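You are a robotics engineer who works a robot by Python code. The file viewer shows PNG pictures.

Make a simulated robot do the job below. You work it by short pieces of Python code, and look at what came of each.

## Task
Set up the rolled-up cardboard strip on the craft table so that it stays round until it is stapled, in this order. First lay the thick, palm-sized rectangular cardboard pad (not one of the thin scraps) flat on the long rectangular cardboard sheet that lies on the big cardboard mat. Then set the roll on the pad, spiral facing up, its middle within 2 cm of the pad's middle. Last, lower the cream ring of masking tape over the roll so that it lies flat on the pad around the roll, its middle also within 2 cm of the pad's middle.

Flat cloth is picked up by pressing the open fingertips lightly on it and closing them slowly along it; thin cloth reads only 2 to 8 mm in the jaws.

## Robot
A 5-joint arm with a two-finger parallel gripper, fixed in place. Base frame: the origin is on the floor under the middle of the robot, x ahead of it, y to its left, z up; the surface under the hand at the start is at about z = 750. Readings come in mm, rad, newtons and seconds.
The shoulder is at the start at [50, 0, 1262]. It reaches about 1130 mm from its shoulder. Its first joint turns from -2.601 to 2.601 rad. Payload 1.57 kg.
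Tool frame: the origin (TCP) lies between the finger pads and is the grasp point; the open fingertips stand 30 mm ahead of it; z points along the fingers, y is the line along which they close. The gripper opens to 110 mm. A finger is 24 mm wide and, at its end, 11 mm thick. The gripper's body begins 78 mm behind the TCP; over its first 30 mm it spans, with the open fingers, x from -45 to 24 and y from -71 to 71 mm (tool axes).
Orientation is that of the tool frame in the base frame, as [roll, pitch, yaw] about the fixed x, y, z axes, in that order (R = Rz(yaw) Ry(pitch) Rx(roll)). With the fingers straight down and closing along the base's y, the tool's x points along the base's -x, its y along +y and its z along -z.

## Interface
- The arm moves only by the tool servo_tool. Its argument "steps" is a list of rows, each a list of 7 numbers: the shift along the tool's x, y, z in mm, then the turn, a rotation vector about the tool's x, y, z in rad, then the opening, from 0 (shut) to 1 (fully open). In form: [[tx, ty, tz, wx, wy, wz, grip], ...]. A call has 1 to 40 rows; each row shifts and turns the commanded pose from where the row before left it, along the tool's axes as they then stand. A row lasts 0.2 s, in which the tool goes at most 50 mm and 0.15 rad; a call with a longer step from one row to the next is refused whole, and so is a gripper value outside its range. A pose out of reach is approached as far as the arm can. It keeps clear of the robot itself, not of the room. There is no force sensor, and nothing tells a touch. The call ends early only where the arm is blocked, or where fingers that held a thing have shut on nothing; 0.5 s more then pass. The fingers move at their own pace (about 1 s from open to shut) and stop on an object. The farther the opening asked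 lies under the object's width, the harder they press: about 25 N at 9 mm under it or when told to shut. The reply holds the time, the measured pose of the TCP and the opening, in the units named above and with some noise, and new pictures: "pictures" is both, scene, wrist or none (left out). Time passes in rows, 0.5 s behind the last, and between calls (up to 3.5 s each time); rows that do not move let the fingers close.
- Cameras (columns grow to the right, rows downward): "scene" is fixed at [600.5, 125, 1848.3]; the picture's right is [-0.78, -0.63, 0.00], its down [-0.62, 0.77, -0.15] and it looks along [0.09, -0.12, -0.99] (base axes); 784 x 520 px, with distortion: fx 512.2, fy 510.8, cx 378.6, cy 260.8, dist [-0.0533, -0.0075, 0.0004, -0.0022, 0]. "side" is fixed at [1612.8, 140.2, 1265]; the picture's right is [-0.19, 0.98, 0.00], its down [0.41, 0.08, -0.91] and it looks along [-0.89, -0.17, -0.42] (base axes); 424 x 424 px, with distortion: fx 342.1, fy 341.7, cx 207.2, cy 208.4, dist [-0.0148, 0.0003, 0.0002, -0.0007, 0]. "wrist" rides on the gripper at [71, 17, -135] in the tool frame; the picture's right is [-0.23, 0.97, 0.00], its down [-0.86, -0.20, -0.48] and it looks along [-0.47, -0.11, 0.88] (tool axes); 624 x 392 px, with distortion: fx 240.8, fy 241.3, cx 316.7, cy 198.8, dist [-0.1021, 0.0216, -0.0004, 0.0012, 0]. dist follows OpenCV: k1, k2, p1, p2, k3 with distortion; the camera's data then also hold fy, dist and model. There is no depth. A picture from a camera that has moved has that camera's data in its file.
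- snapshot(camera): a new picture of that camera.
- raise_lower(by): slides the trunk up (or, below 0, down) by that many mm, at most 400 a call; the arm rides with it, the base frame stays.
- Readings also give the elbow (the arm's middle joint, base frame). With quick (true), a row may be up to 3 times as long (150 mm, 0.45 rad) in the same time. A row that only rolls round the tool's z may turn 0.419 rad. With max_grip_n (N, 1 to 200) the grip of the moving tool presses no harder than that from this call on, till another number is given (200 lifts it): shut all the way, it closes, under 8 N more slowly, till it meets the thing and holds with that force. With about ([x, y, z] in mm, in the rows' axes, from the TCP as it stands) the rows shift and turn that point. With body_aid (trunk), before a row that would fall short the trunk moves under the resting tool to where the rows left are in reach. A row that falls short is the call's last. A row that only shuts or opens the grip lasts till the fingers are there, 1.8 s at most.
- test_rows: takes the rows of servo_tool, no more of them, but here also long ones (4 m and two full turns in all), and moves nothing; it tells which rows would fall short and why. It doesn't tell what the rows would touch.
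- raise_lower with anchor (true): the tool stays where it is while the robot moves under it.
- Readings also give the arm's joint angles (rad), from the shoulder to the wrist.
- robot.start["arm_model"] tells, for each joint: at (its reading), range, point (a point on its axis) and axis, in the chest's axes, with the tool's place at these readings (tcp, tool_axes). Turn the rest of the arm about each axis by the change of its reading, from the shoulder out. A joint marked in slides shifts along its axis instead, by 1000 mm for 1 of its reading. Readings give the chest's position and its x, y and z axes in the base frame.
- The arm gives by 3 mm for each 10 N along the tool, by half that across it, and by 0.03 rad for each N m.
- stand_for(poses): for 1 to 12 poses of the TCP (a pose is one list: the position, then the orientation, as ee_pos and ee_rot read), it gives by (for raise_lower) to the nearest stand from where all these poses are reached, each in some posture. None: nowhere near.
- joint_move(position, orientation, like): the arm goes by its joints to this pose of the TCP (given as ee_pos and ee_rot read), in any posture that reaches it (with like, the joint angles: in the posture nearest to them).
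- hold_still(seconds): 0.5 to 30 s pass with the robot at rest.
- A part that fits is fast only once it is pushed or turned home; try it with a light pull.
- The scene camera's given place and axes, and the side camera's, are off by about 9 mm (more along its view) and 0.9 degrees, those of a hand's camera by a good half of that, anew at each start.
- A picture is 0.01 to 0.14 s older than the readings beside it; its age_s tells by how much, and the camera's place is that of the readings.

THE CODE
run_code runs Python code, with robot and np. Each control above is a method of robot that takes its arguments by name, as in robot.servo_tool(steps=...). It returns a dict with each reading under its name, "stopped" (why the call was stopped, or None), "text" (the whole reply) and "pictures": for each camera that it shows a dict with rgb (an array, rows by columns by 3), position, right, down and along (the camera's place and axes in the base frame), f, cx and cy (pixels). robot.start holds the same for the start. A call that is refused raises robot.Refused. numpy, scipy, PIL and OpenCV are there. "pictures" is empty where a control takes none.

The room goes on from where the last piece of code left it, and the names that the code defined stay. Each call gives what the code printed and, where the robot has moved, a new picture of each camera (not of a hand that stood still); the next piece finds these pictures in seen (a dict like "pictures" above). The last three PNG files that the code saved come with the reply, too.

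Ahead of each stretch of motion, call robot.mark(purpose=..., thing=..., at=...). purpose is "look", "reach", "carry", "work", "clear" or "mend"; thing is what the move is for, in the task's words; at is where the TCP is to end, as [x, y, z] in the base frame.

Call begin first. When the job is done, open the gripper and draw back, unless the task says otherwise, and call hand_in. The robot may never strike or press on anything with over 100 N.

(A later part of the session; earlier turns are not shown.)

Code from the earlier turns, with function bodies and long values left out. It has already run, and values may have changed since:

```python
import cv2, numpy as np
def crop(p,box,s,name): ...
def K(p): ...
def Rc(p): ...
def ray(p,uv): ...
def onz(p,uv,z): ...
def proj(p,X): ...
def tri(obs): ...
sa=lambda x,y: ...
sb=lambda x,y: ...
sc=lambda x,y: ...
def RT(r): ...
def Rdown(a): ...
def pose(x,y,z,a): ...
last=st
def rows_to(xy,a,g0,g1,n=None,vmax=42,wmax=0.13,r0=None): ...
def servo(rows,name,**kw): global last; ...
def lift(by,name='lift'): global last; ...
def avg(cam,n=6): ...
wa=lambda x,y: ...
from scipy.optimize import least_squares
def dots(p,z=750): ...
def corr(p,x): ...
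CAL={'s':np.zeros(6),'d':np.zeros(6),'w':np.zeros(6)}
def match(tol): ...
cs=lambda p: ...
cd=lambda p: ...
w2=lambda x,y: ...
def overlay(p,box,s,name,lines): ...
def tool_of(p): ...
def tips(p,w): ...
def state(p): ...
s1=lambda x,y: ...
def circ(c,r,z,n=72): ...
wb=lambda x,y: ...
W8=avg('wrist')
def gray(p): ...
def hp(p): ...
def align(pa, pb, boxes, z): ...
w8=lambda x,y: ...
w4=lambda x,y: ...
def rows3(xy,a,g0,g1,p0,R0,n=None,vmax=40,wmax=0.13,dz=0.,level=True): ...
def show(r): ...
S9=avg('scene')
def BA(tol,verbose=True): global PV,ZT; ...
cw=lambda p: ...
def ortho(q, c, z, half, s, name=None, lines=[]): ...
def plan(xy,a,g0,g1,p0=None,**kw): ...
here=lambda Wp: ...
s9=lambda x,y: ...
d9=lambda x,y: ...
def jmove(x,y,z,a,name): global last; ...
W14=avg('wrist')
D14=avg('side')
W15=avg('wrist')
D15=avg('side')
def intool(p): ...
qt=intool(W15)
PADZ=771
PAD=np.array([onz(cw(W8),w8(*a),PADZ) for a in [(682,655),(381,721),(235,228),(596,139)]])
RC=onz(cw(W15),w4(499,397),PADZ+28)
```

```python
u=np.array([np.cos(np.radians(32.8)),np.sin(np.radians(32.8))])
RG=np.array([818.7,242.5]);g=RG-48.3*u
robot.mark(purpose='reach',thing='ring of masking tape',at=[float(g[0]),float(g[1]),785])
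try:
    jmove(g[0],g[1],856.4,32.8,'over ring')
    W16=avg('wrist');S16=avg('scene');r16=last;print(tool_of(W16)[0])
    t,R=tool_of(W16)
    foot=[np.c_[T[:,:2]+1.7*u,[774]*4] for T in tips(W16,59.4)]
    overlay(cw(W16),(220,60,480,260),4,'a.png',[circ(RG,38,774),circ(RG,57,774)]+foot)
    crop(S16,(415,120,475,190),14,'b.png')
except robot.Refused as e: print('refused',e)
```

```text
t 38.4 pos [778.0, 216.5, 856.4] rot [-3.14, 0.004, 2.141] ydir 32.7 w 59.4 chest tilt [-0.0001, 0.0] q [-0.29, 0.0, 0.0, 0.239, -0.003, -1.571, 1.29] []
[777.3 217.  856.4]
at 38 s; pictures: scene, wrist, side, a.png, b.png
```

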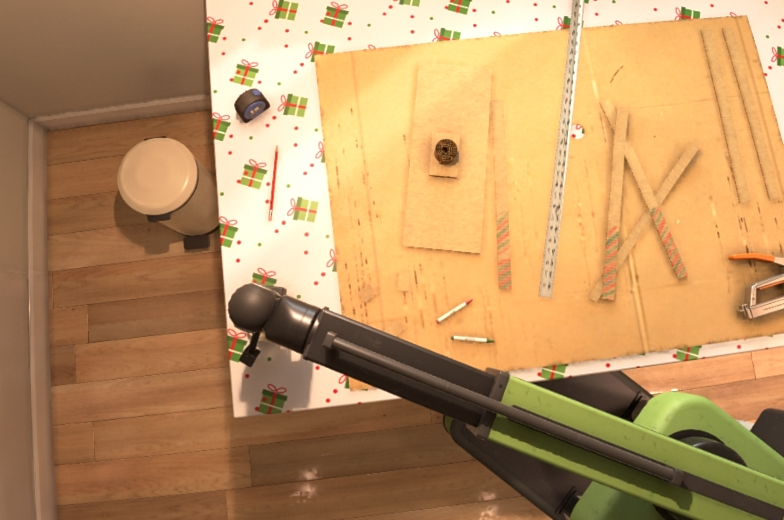

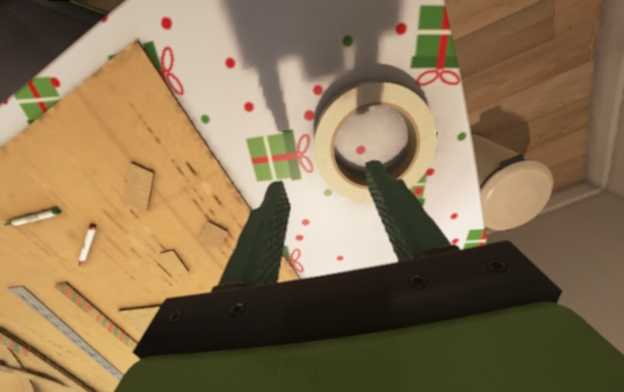

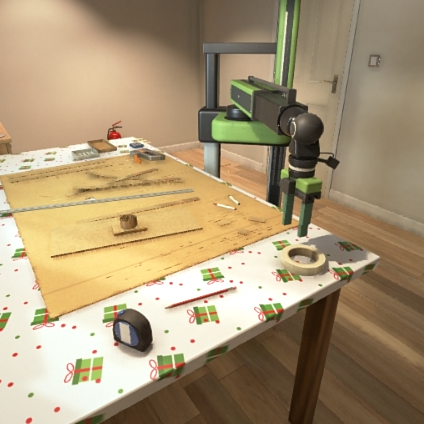

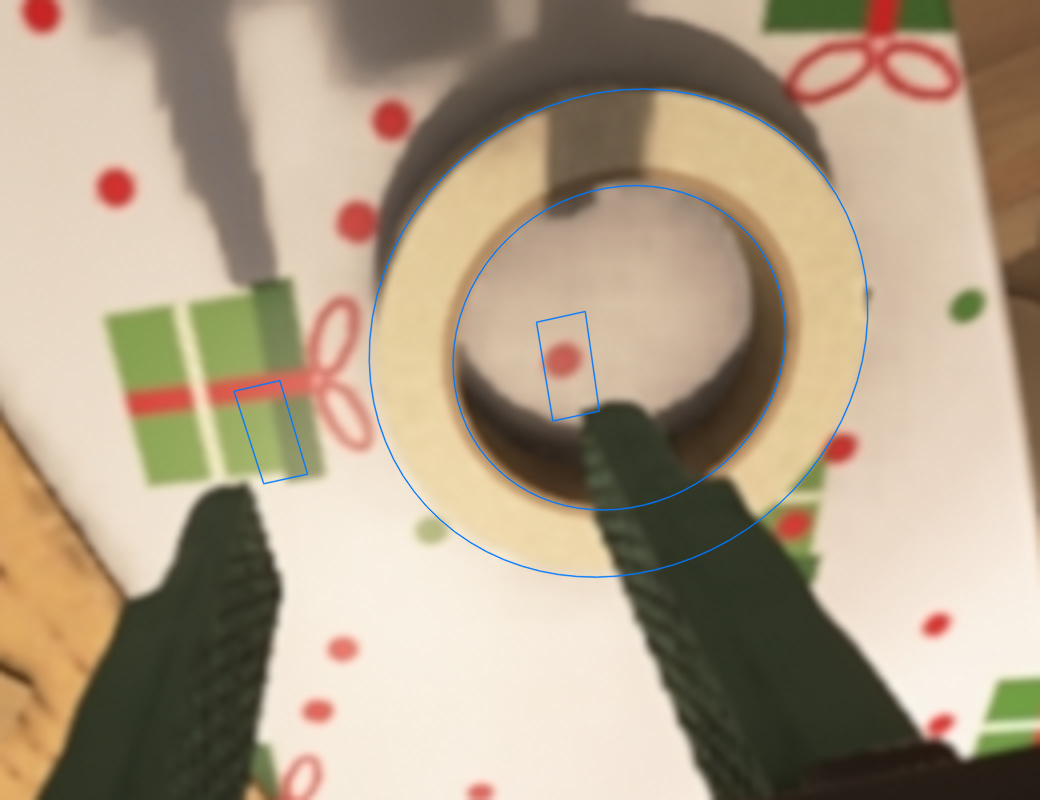

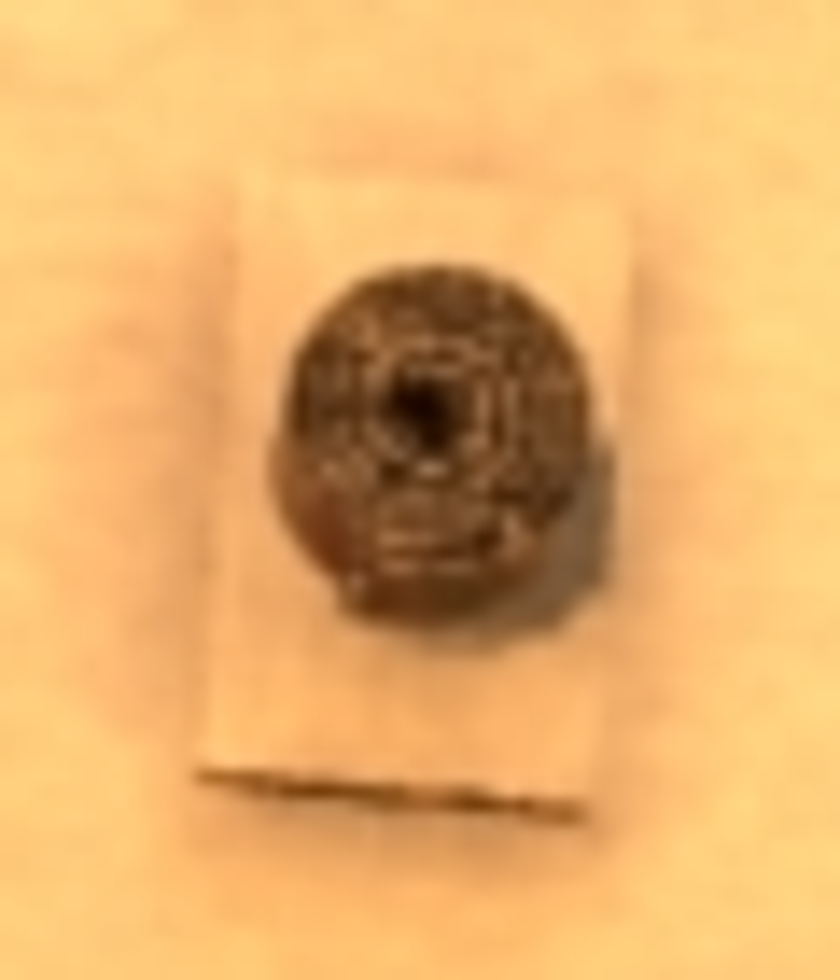

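```python
lift(-71,'at ring')
if abs(last['chest axes'][2][0])<0.0004:
    servo([[0,0,0,0,0,0,0]],'grip ring',max_grip_n=25)
    W17=avg('wrist',4);D17=avg('side',4)
    if 15<last['gripper_width']<24:
        robot.mark(purpose='carry',thing='ring of masking tape',at=[696,-298,807])
        lift(75,'ring up')
W18=avg('wrist');D18=avg('side');r18=last;print(tool_of(W18)[0])
overlay(cw(W17),(250,70,510,270),4,'a.png',[circ(RG,38,774),circ(RG,57,774)])
overlay(cw(W18),(250,70,510,270),4,'b.png',[circ(RG,38,849),circ(RG,57,849)])
overlay(cd(D18),(265,195,355,275),10,'c.png',[circ(RG,57,825),circ(RG,57,849)])
```

```text
t 39.8 pos [777.1, 216.1, 783.7] rot [-3.14, 0.002, 2.141] ydir 32.7 w 59.4 chest tilt [-0.0001, 0.0] q [-0.29, 0.0, 0.0, 0.239, -0.002, -1.571, 1.29] []
t 40.5 pos [777.4, 216.5, 783.7] rot [-3.14, 0.002, 2.141] ydir 32.7 w 19.3 chest tilt [-0.0001, 0.0] q [-0.29, 0.0, 0.0, 0.239, -0.002, -1.571, 1.29] []
t 41.9 pos [778.2, 216.0, 859.7] rot [-3.14, 0.002, 2.141] ydir 32.7 w 19.2 chest tilt [0.0, 0.0001] q [-0.29, 0.0, 0.0, 0.239, -0.002, -1.573, 1.29] []
[777.6 214.9 861.4]
at 42 s; pictures: scene, wrist, side, a.png, b.png, c.png
```

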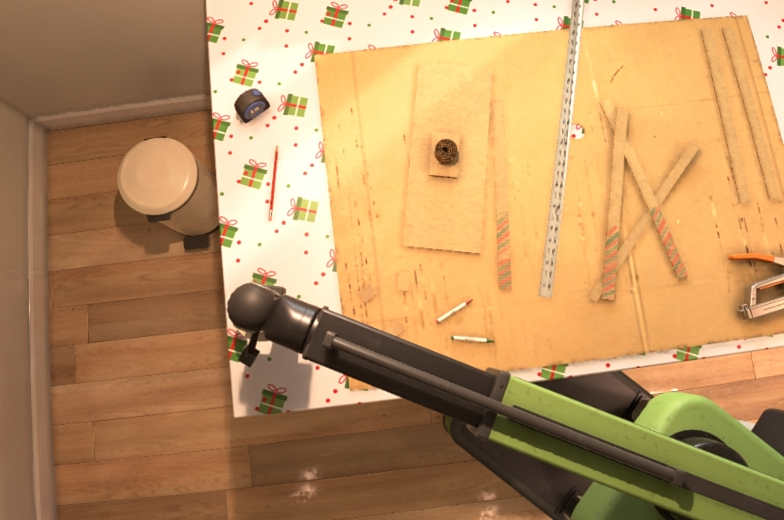

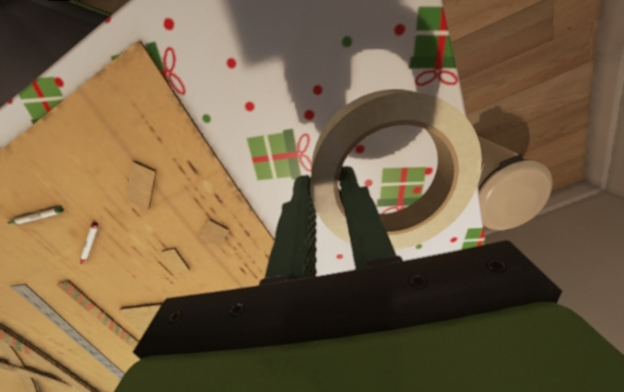

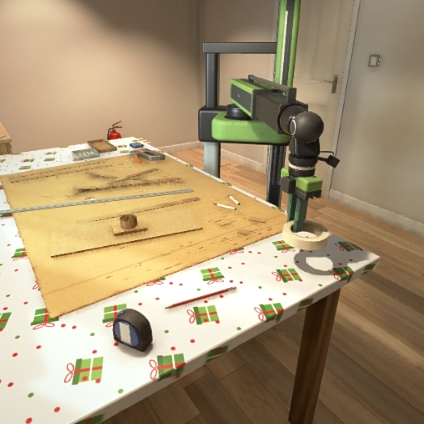

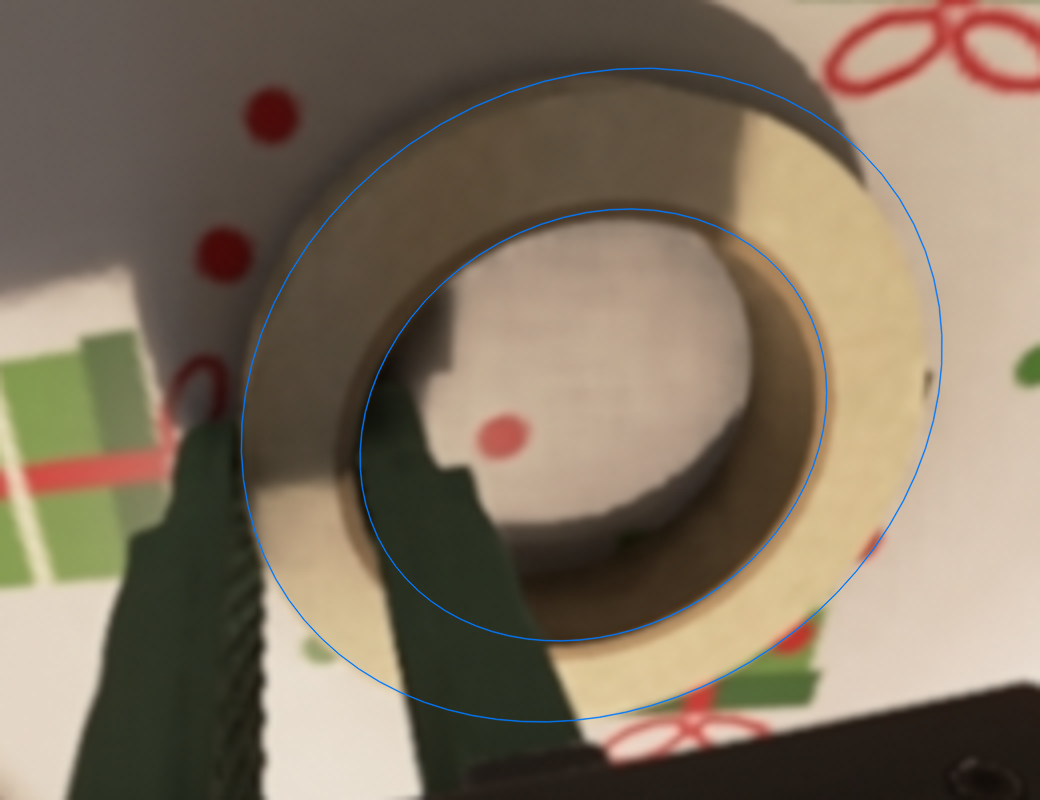

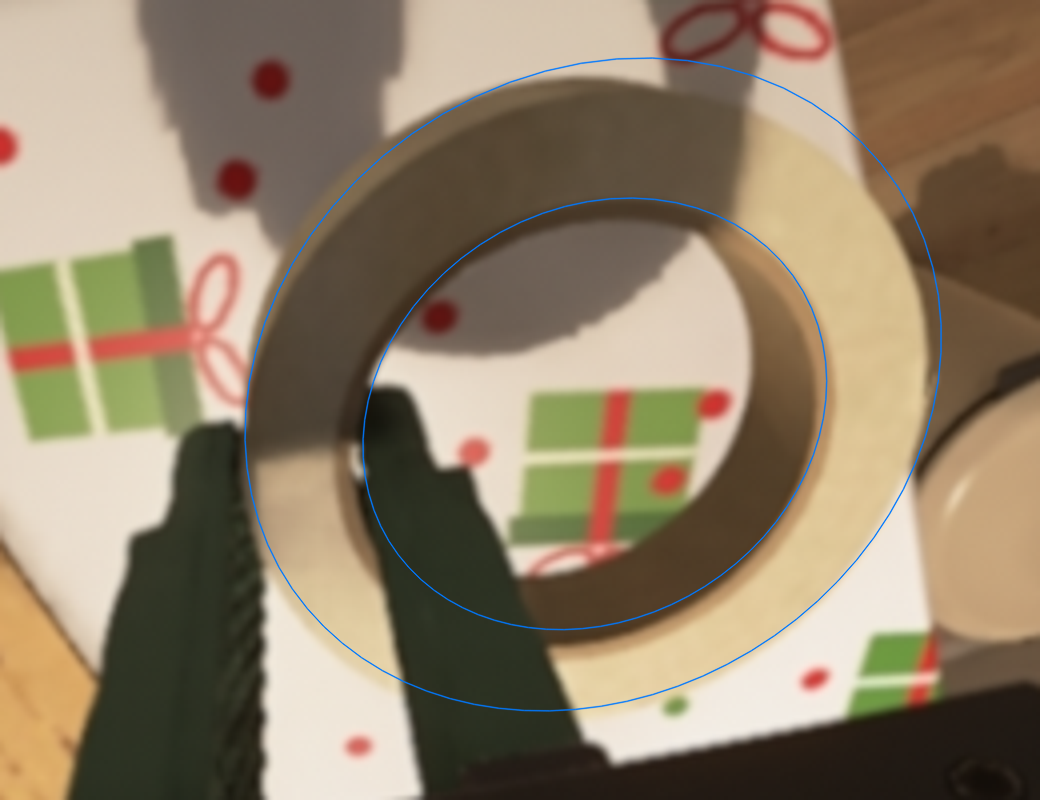

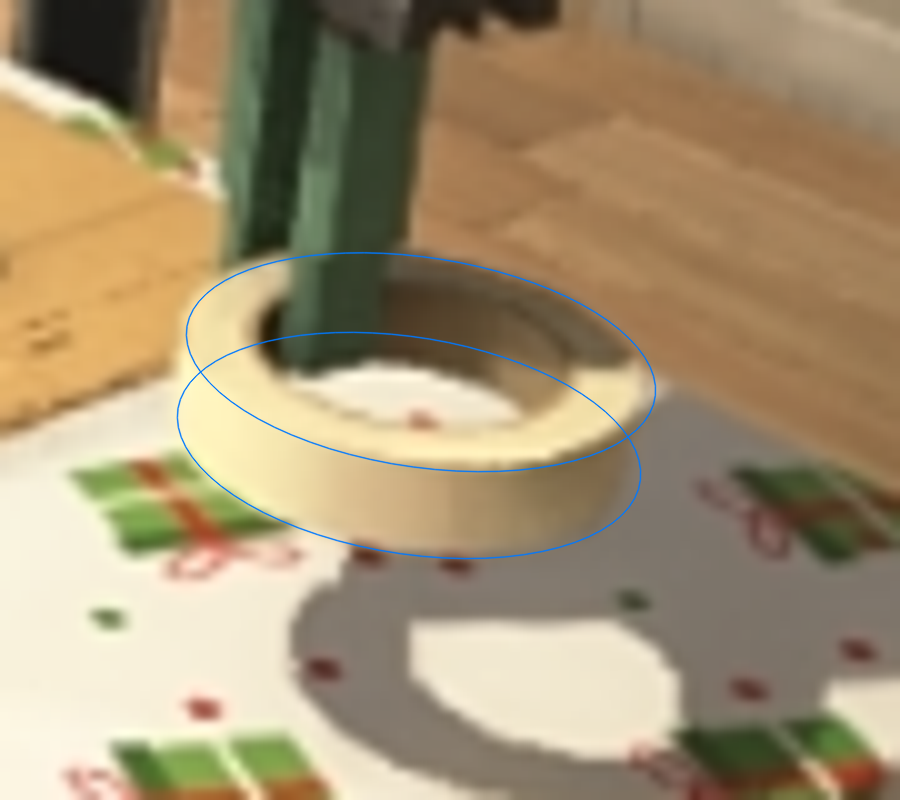

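```python
w18=lambda x,y:(250+(x+.5)/4-.5,70+(y+.5)/4-.5)
qt=intool(W18)
def fitc(P):
    P=np.array(P)[:,:2];s=least_squares(lambda x:np.linalg.norm(P-x[:2],axis=1)-x[2],[*P.mean(0),30]);return s.x,s.fun
ci=fitc([onz(qt,w18(*a),11.4) for a in [(815,395),(600,219),(560,647),(750,262),(750,558),(460,279),(690,606)]]);print(ci)
co=fitc([onz(qt,w18(*a),11.4) for a in [(926,350),(748,112),(862,187),(252,500),(330,650),(740,665),(895,520)]]);print(co)
ct=(ci[0][:2]+co[0][:2])/2
RC=np.array([742.1,-269.2,799])
tg=RC[:2]-6*u-(Rdown(32.8)@np.r_[ct,0])[:2];print(ct,tg)
robot.mark(purpose='carry',thing='ring of masking tape',at=[float(tg[0]),float(tg[1]),807])
try:
    jmove(tg[0],tg[1],860.4,32.8,'ring over roll')
    W19=avg('wrist');D19=avg('side');S19=avg('scene');r19=last;print(tool_of(W19)[0])
    t,R=tool_of(W19);c=(t+R@np.r_[ct,11.4]);print(c)
    foot=[np.c_[T[:,:2]+1.7*u,[799]*4] for T in tips(W19,19.3)]
    overlay(cw(W19),(250,70,510,270),4,'a.png',[circ(c,38,799),circ(RC,24,799)]+foot)
    crop(D19,(85,175,175,245),12,'b.png')
except robot.Refused as e: print('refused',e)
```

```text
(array([-1.6, 47.7, 37.9]), array([-0.2,  0.4,  0.3,  0.2, -0.1, -0.5, -0.1]))
(array([-2.4, 48.4, 56.1]), array([-0.5, -0. , -0.1, -0. ,  0.2, -1. ,  1.4]))
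[-2.  48.1] [ 695.5 -296.8]
t 44.3 pos [695.4, -296.4, 860.4] rot [-3.14, 0.002, 2.141] ydir 32.7 w 19.2 chest tilt [0.0, 0.0] q [0.429, 0.0, 0.0, 0.19, -0.002, -1.571, 0.571] []
[ 694.6 -297.5  859.5]
[ 736.1 -273.3  847.9]
at 44 s; pictures: scene, wrist, side, a.png, b.png
```

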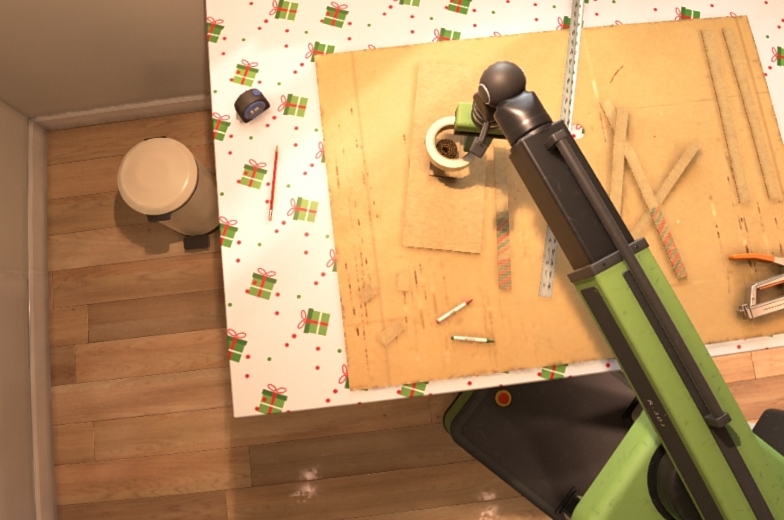

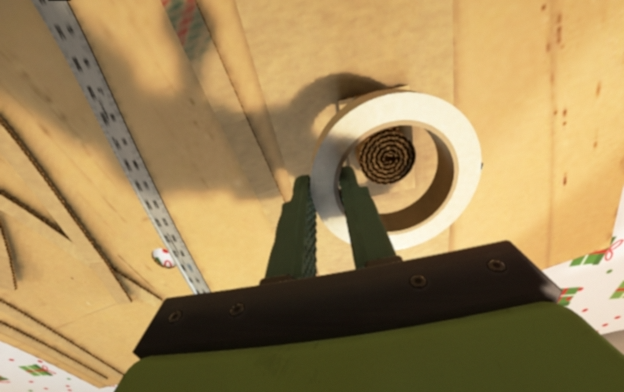

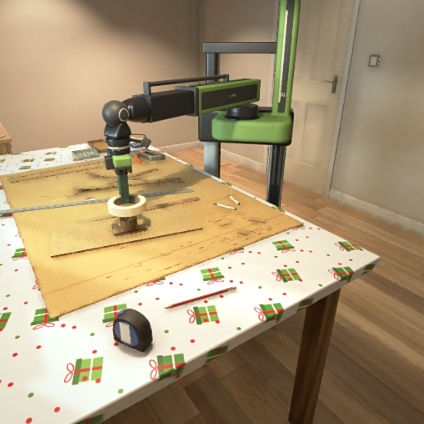

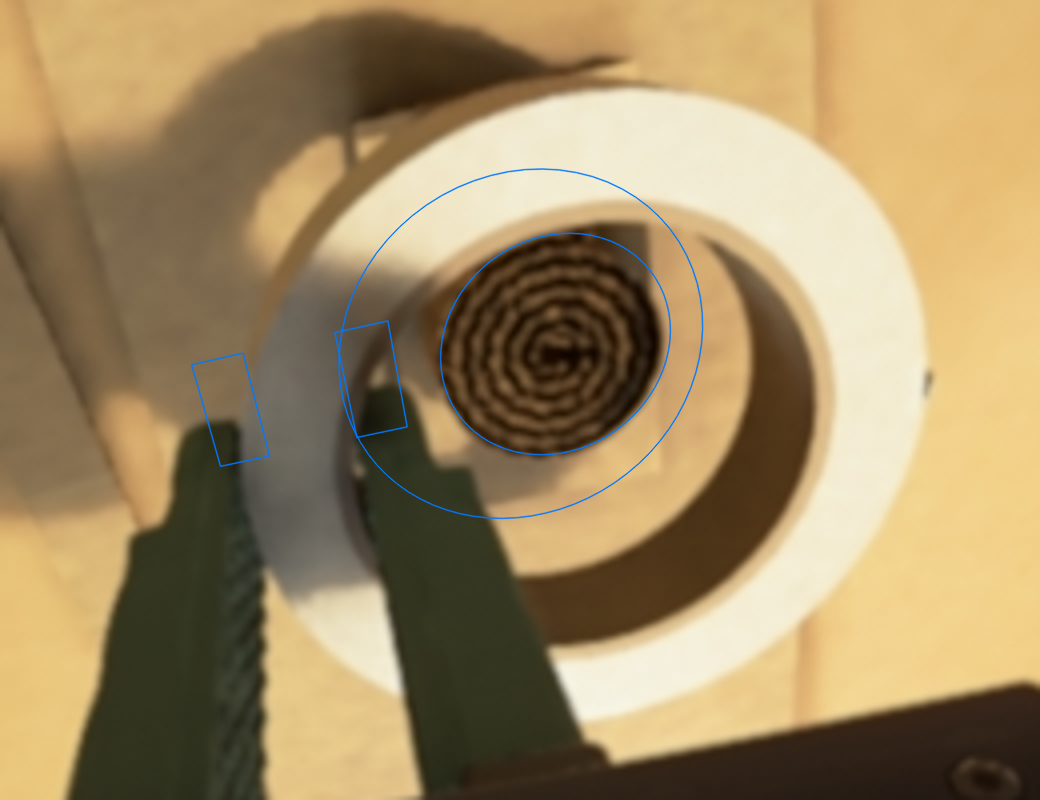

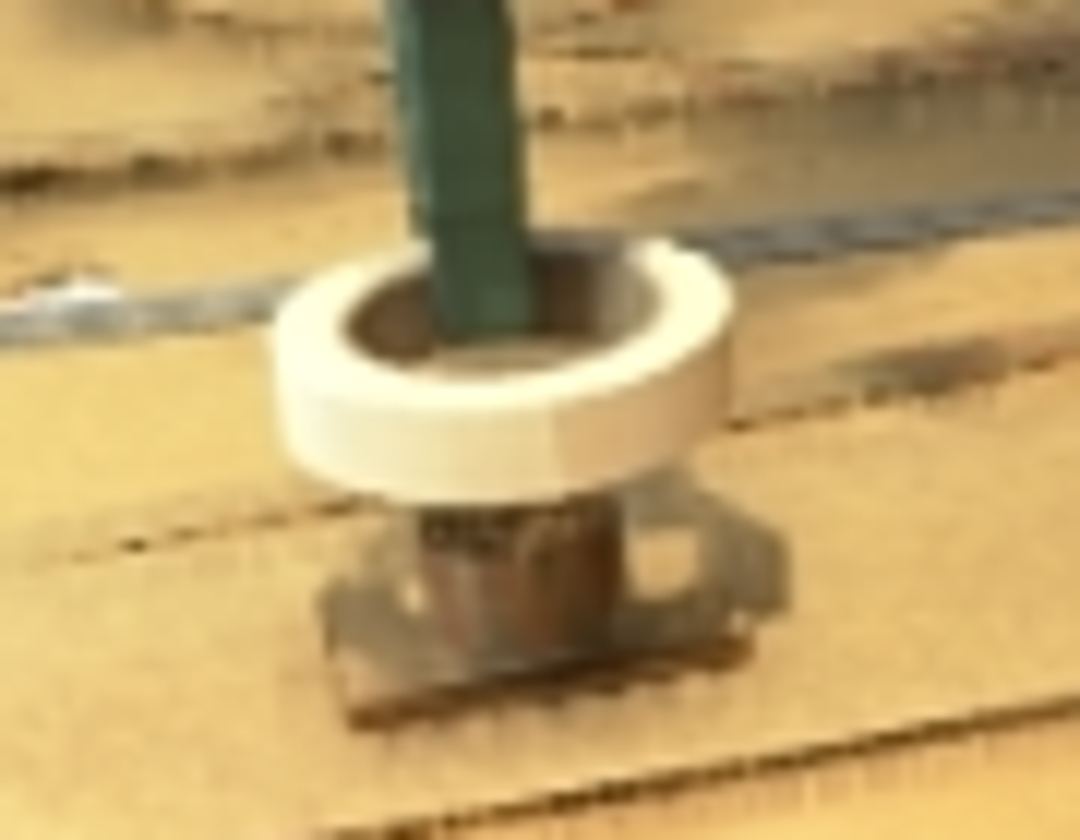

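```python
lift(-53.8,'ring down')
W20=avg('wrist');D20=avg('side');r20=last;print(tool_of(W20)[0])
crop(W20,(250,70,510,270),4,'a.png');crop(D20,(85,175,175,245),12,'b.png')
```

```text
t 45.4 pos [694.8, -296.7, 806.0] rot [-3.14, 0.002, 2.141] ydir 32.7 w 19.2 chest tilt [0.0, 0.0] q [0.431, 0.0, 0.0, 0.19, -0.003, -1.571, 0.571] []
[ 694.7 -297.3  807. ]
at 45 s; pictures: scene, wrist, side, a.png, b.png
```

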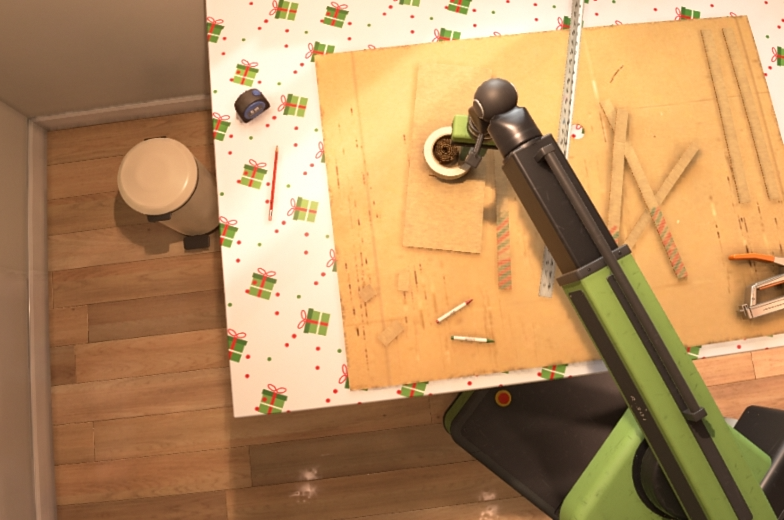

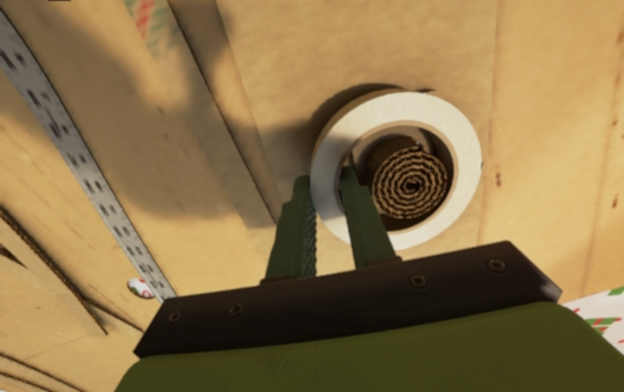

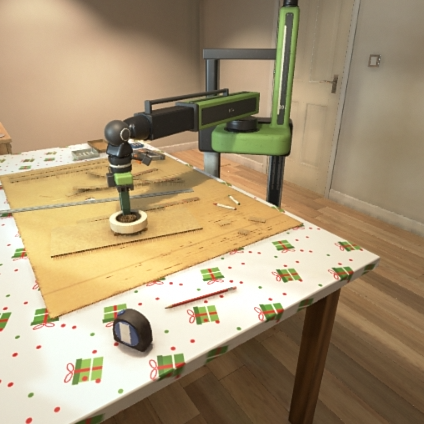

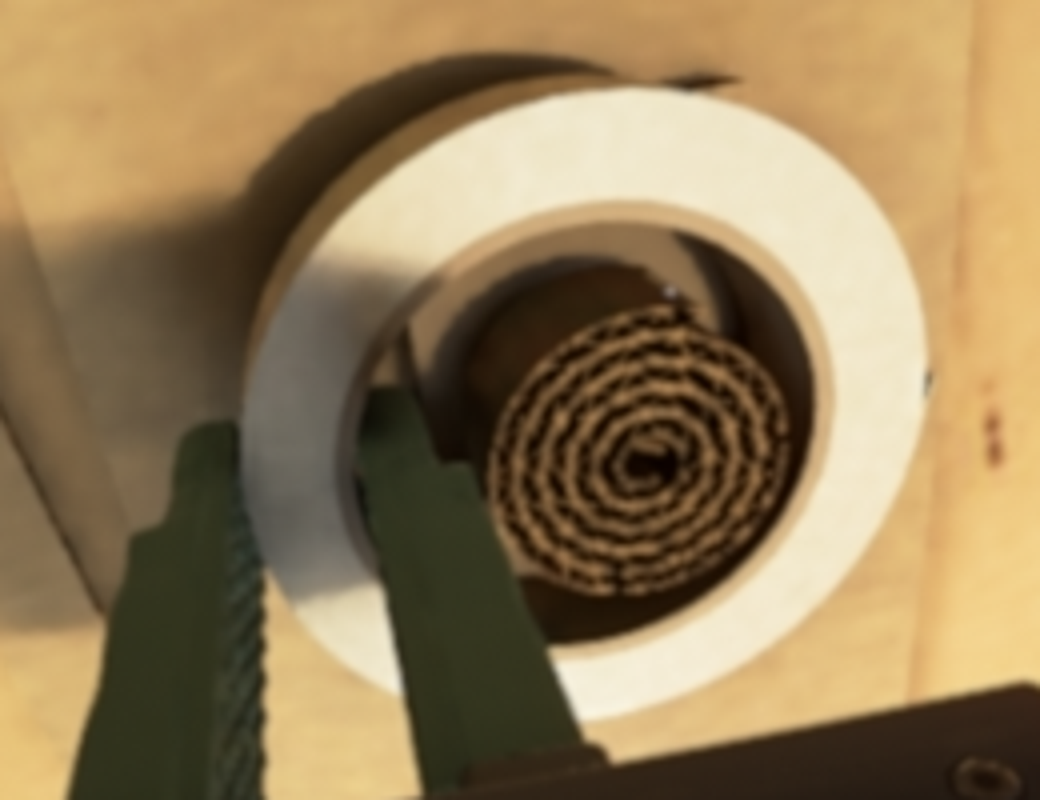

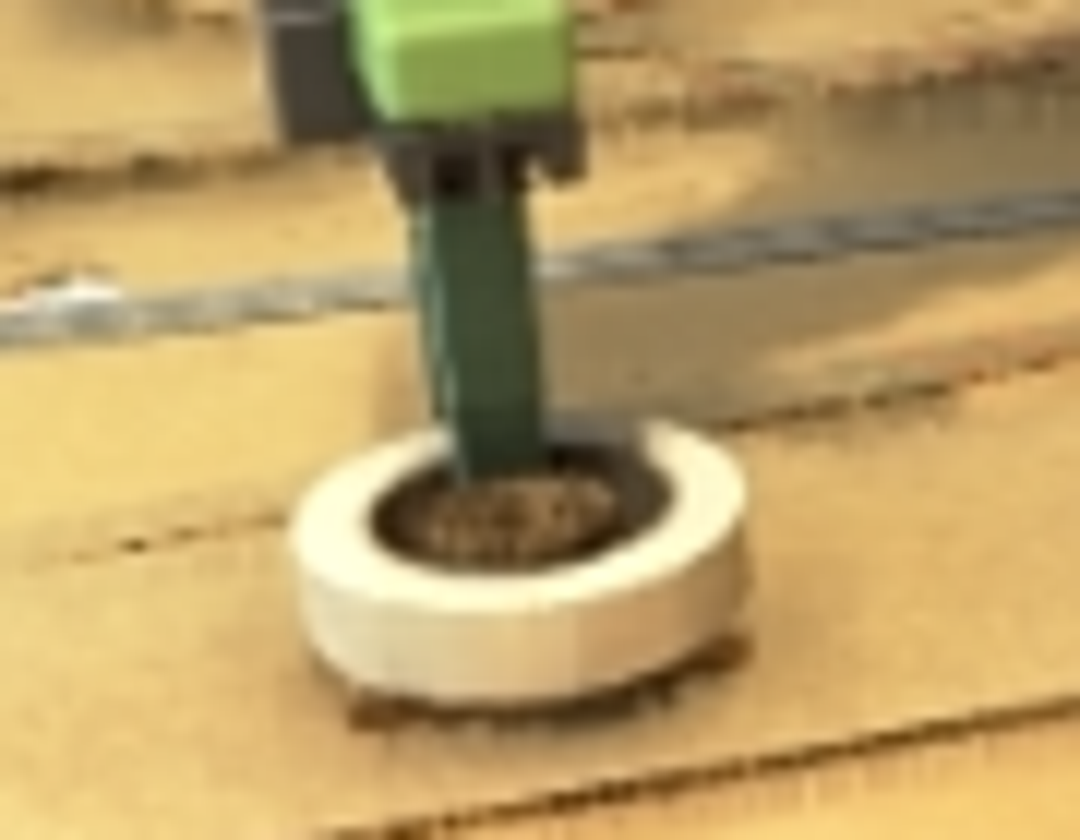

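```python
robot.mark(purpose='clear',thing='ring of masking tape',at=[695,-297,927])
servo([[0,0,0,0,0,0,0.238]],'release ring')
if last['gripper_width']>23.5 and not last['stopped']:
    lift(120,'clear ring')
W21=avg('wrist');D21=avg('side');S21=avg('scene');print(tool_of(W21)[0])
crop(W21,(270,50,470,210),5,'a.png');crop(D21,(85,185,175,255),12,'b.png');crop(S21,(405,110,495,200),10,'c.png')
```

```text
t 46.0 pos [695.1, -296.6, 806.6] rot [-3.137, 0.003, 2.142] ydir 32.7 w 26.2 chest tilt [-0.0001, 0.0] q [0.429, 0.0, 0.0, 0.19, -0.003, -1.571, 0.571] []
t 47.9 pos [696.0, -297.9, 926.6] rot [-3.139, 0.001, 2.142] ydir 32.7 w 26.2 chest tilt [-0.0001, 0.0] q [0.431, 0.0, 0.0, 0.19, -0.002, -1.571, 0.569] []
[ 694.5 -296.5  926.4]
at 48 s; pictures: scene, wrist, side, a.png, b.png, c.png
```

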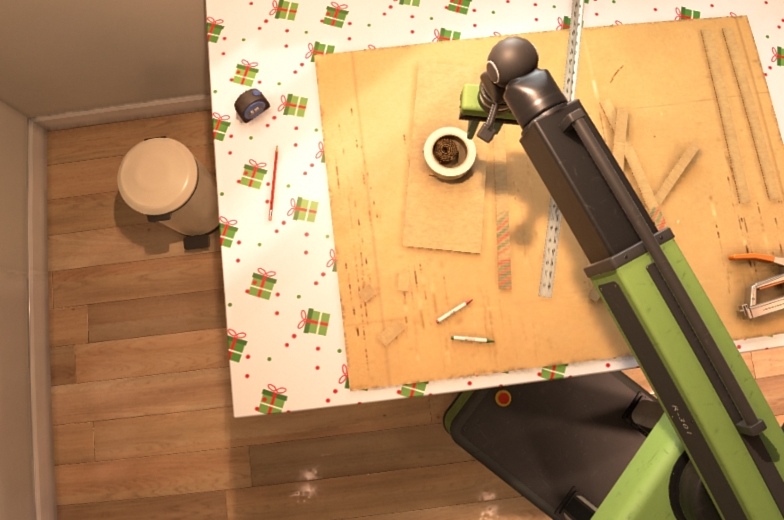

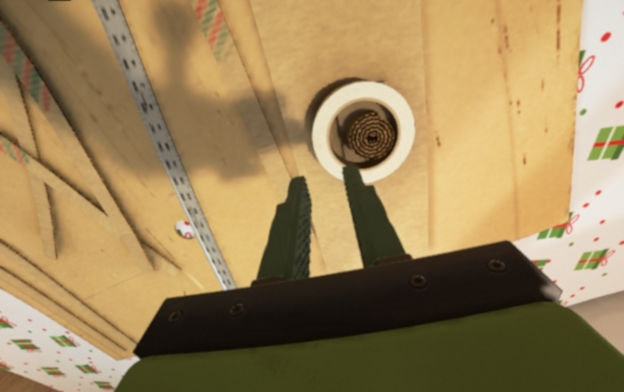

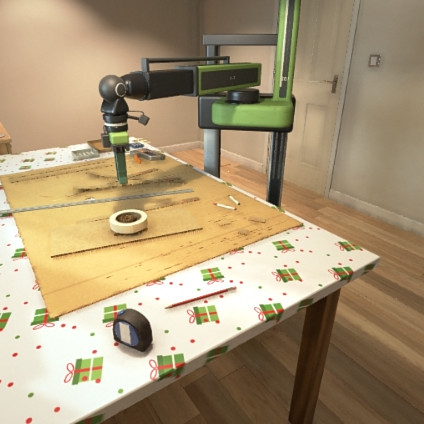

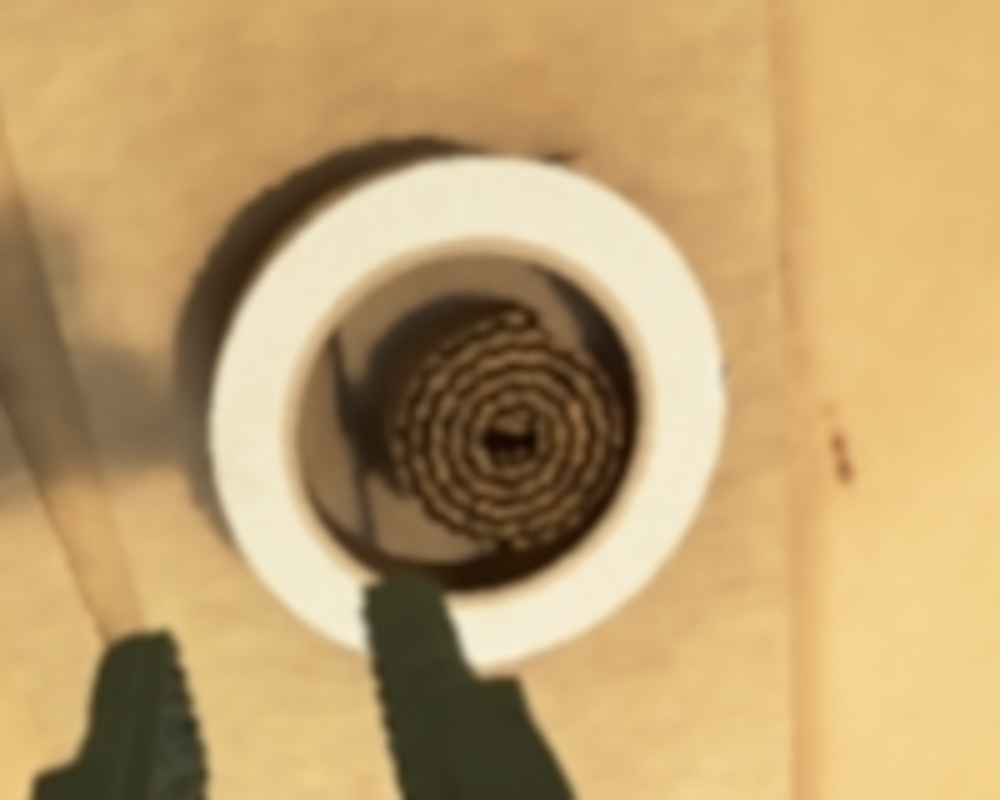

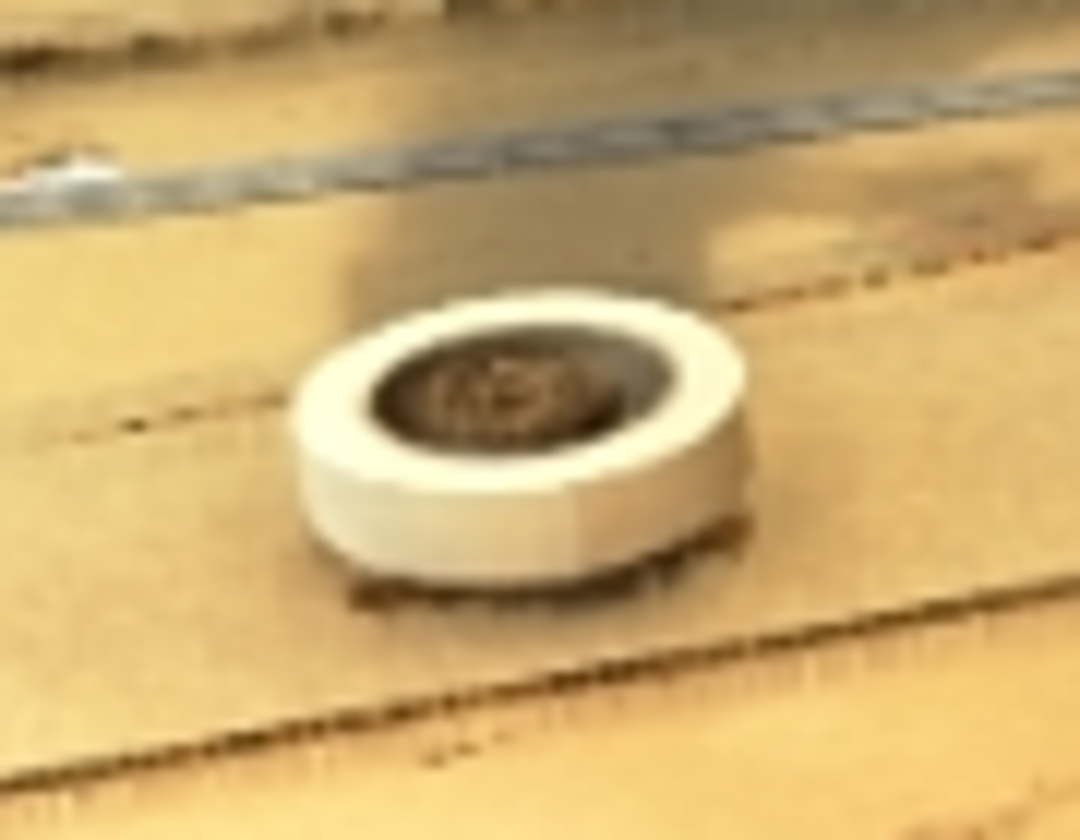

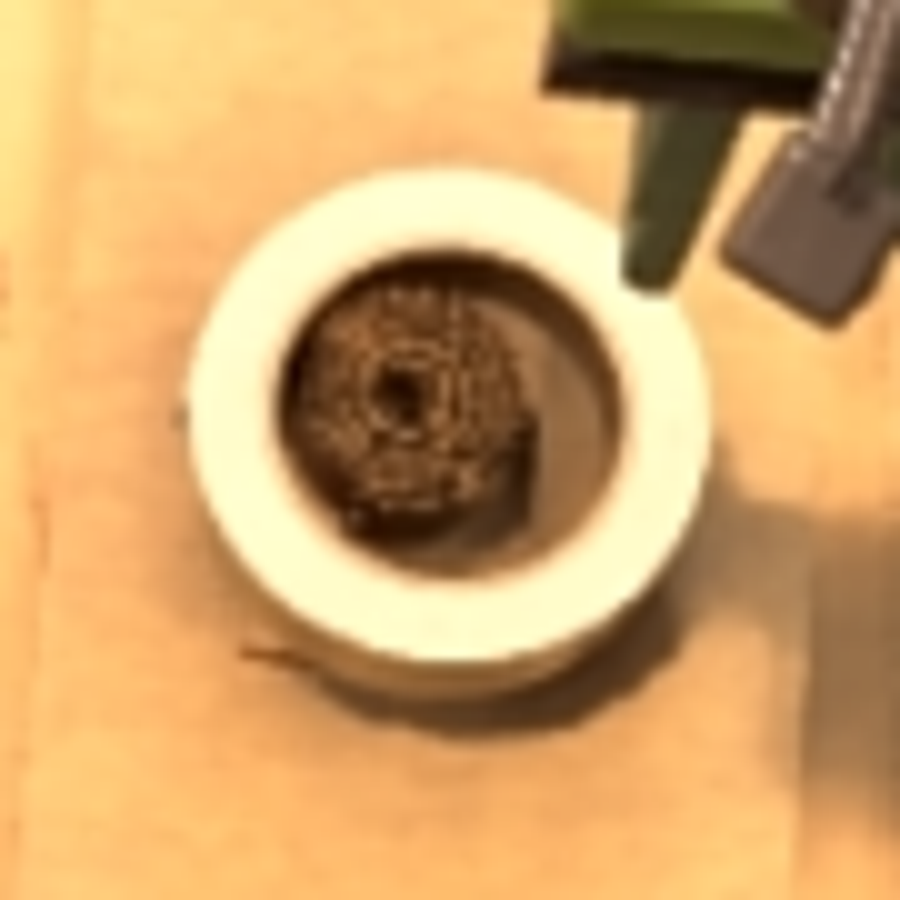

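```python
rows=plan((610,-257),32.8,0.238,1.0,vmax=26)
if rows:
    robot.mark(purpose='clear',thing='ring of masking tape',at=[610,-257,927])
    servo(rows,'draw back')
S22=avg('scene');D22=avg('side')
s21=lambda x,y:(405+(x+.5)/10-.5,110+(y+.5)/10-.5)
PADS=np.array([onz(cs(S9),s9(*a),771) for a in [(238,166),(636,194),(592,797),(197,763)]]);pc=PADS.mean(0)
ring=onz(cs(S21),s21(451,414),795);roll=onz(cs(S21),s21(412,398),799)
print('pad',pc,'ring',ring,np.linalg.norm((ring-pc)[:2]),'roll',roll,np.linalg.norm((roll-pc)[:2]))
overlay(cs(S22),(405,110,495,200),10,'a.png',[PADS,circ(ring,56.5,795),circ(roll,24,799)])
overlay(cd(D22),(85,185,175,255),12,'b.png',[circ(ring,56.5,795),circ(ring,56.5,771)])
```

```text
ok dz [-2.5, -2.0, -1.5, -1.0, -0.5, 0.0, 0.5, 1.0, 1.5, 2.0]
t 49.4 pos [608.6, -255.7, 926.0] rot [-3.141, 0.005, 2.14] ydir 32.6 w 109.9 chest tilt [-0.0001, 0.0] q [0.428, 0.0, 0.0, 0.094, -0.002, -1.567, 0.572] []
pad [ 742.7 -268.7  771. ] ring [ 733.9 -271.9  795. ] 9.294344811889234 roll [ 742.2 -268.   799. ] 0.7949222939128546
at 49 s; pictures: scene, wrist, side, a.png, b.png
```

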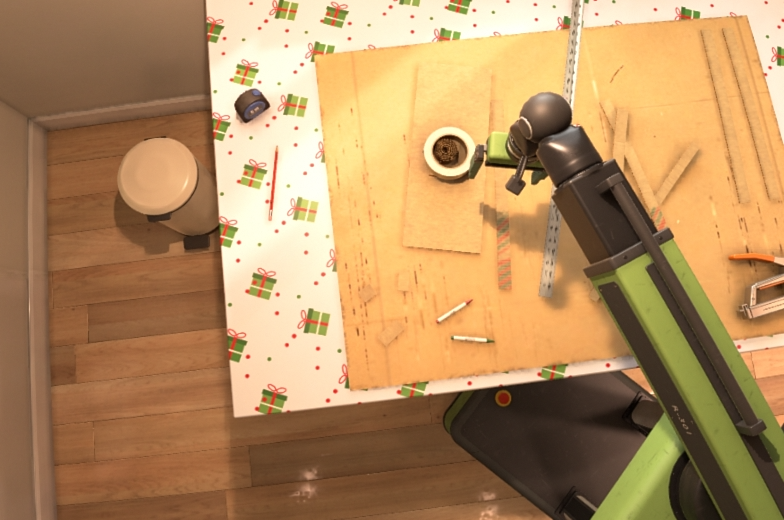

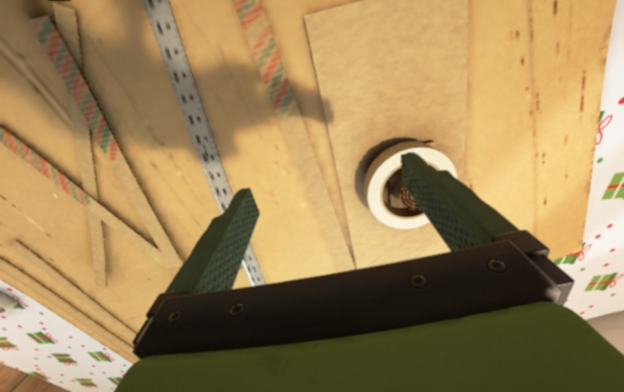

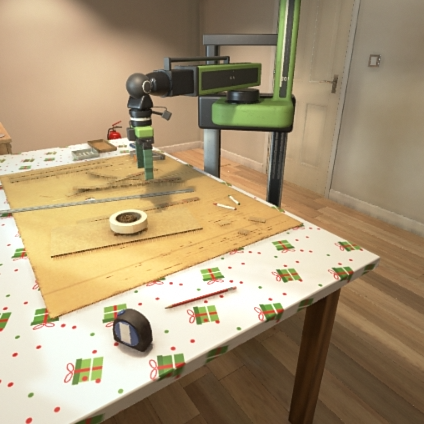

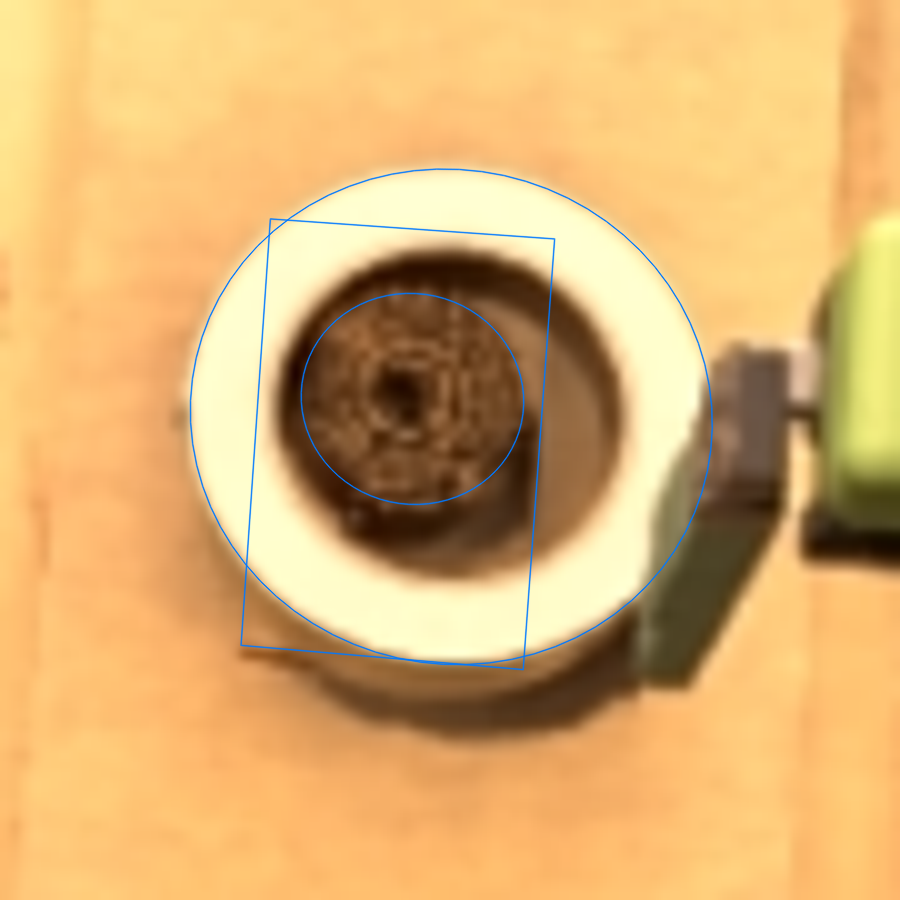

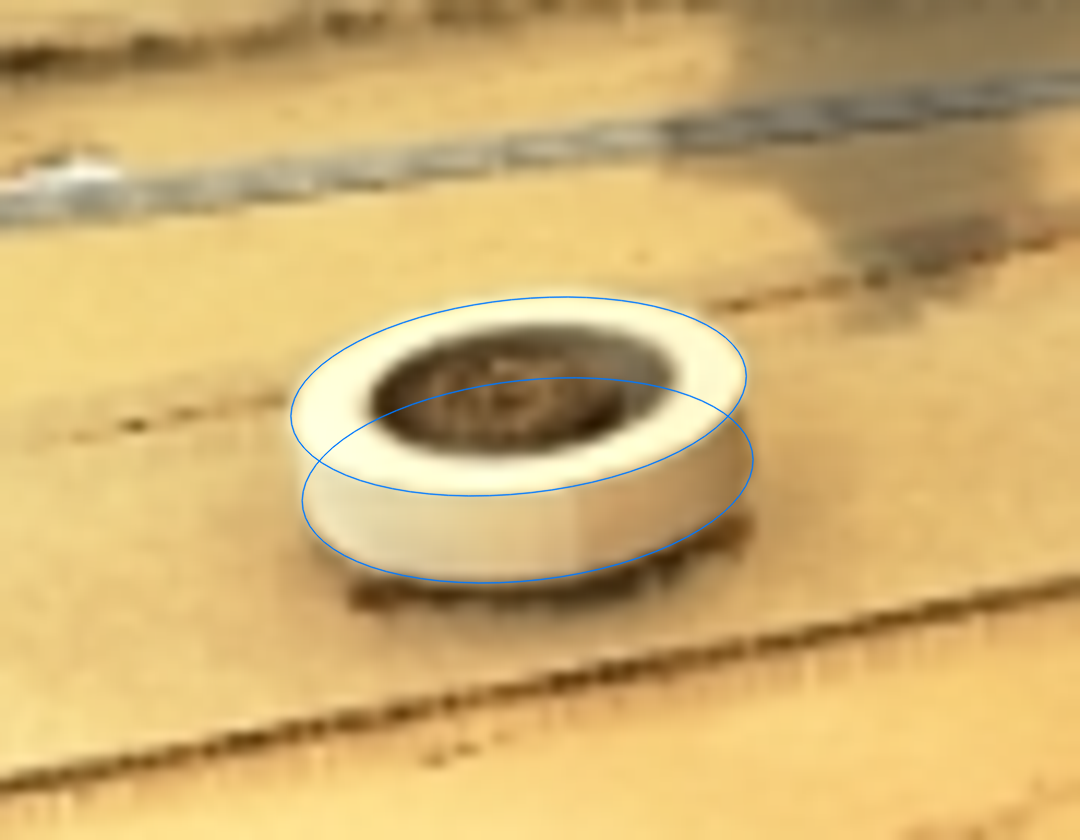

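Request:
hand_in()

```text
Handed in.
```

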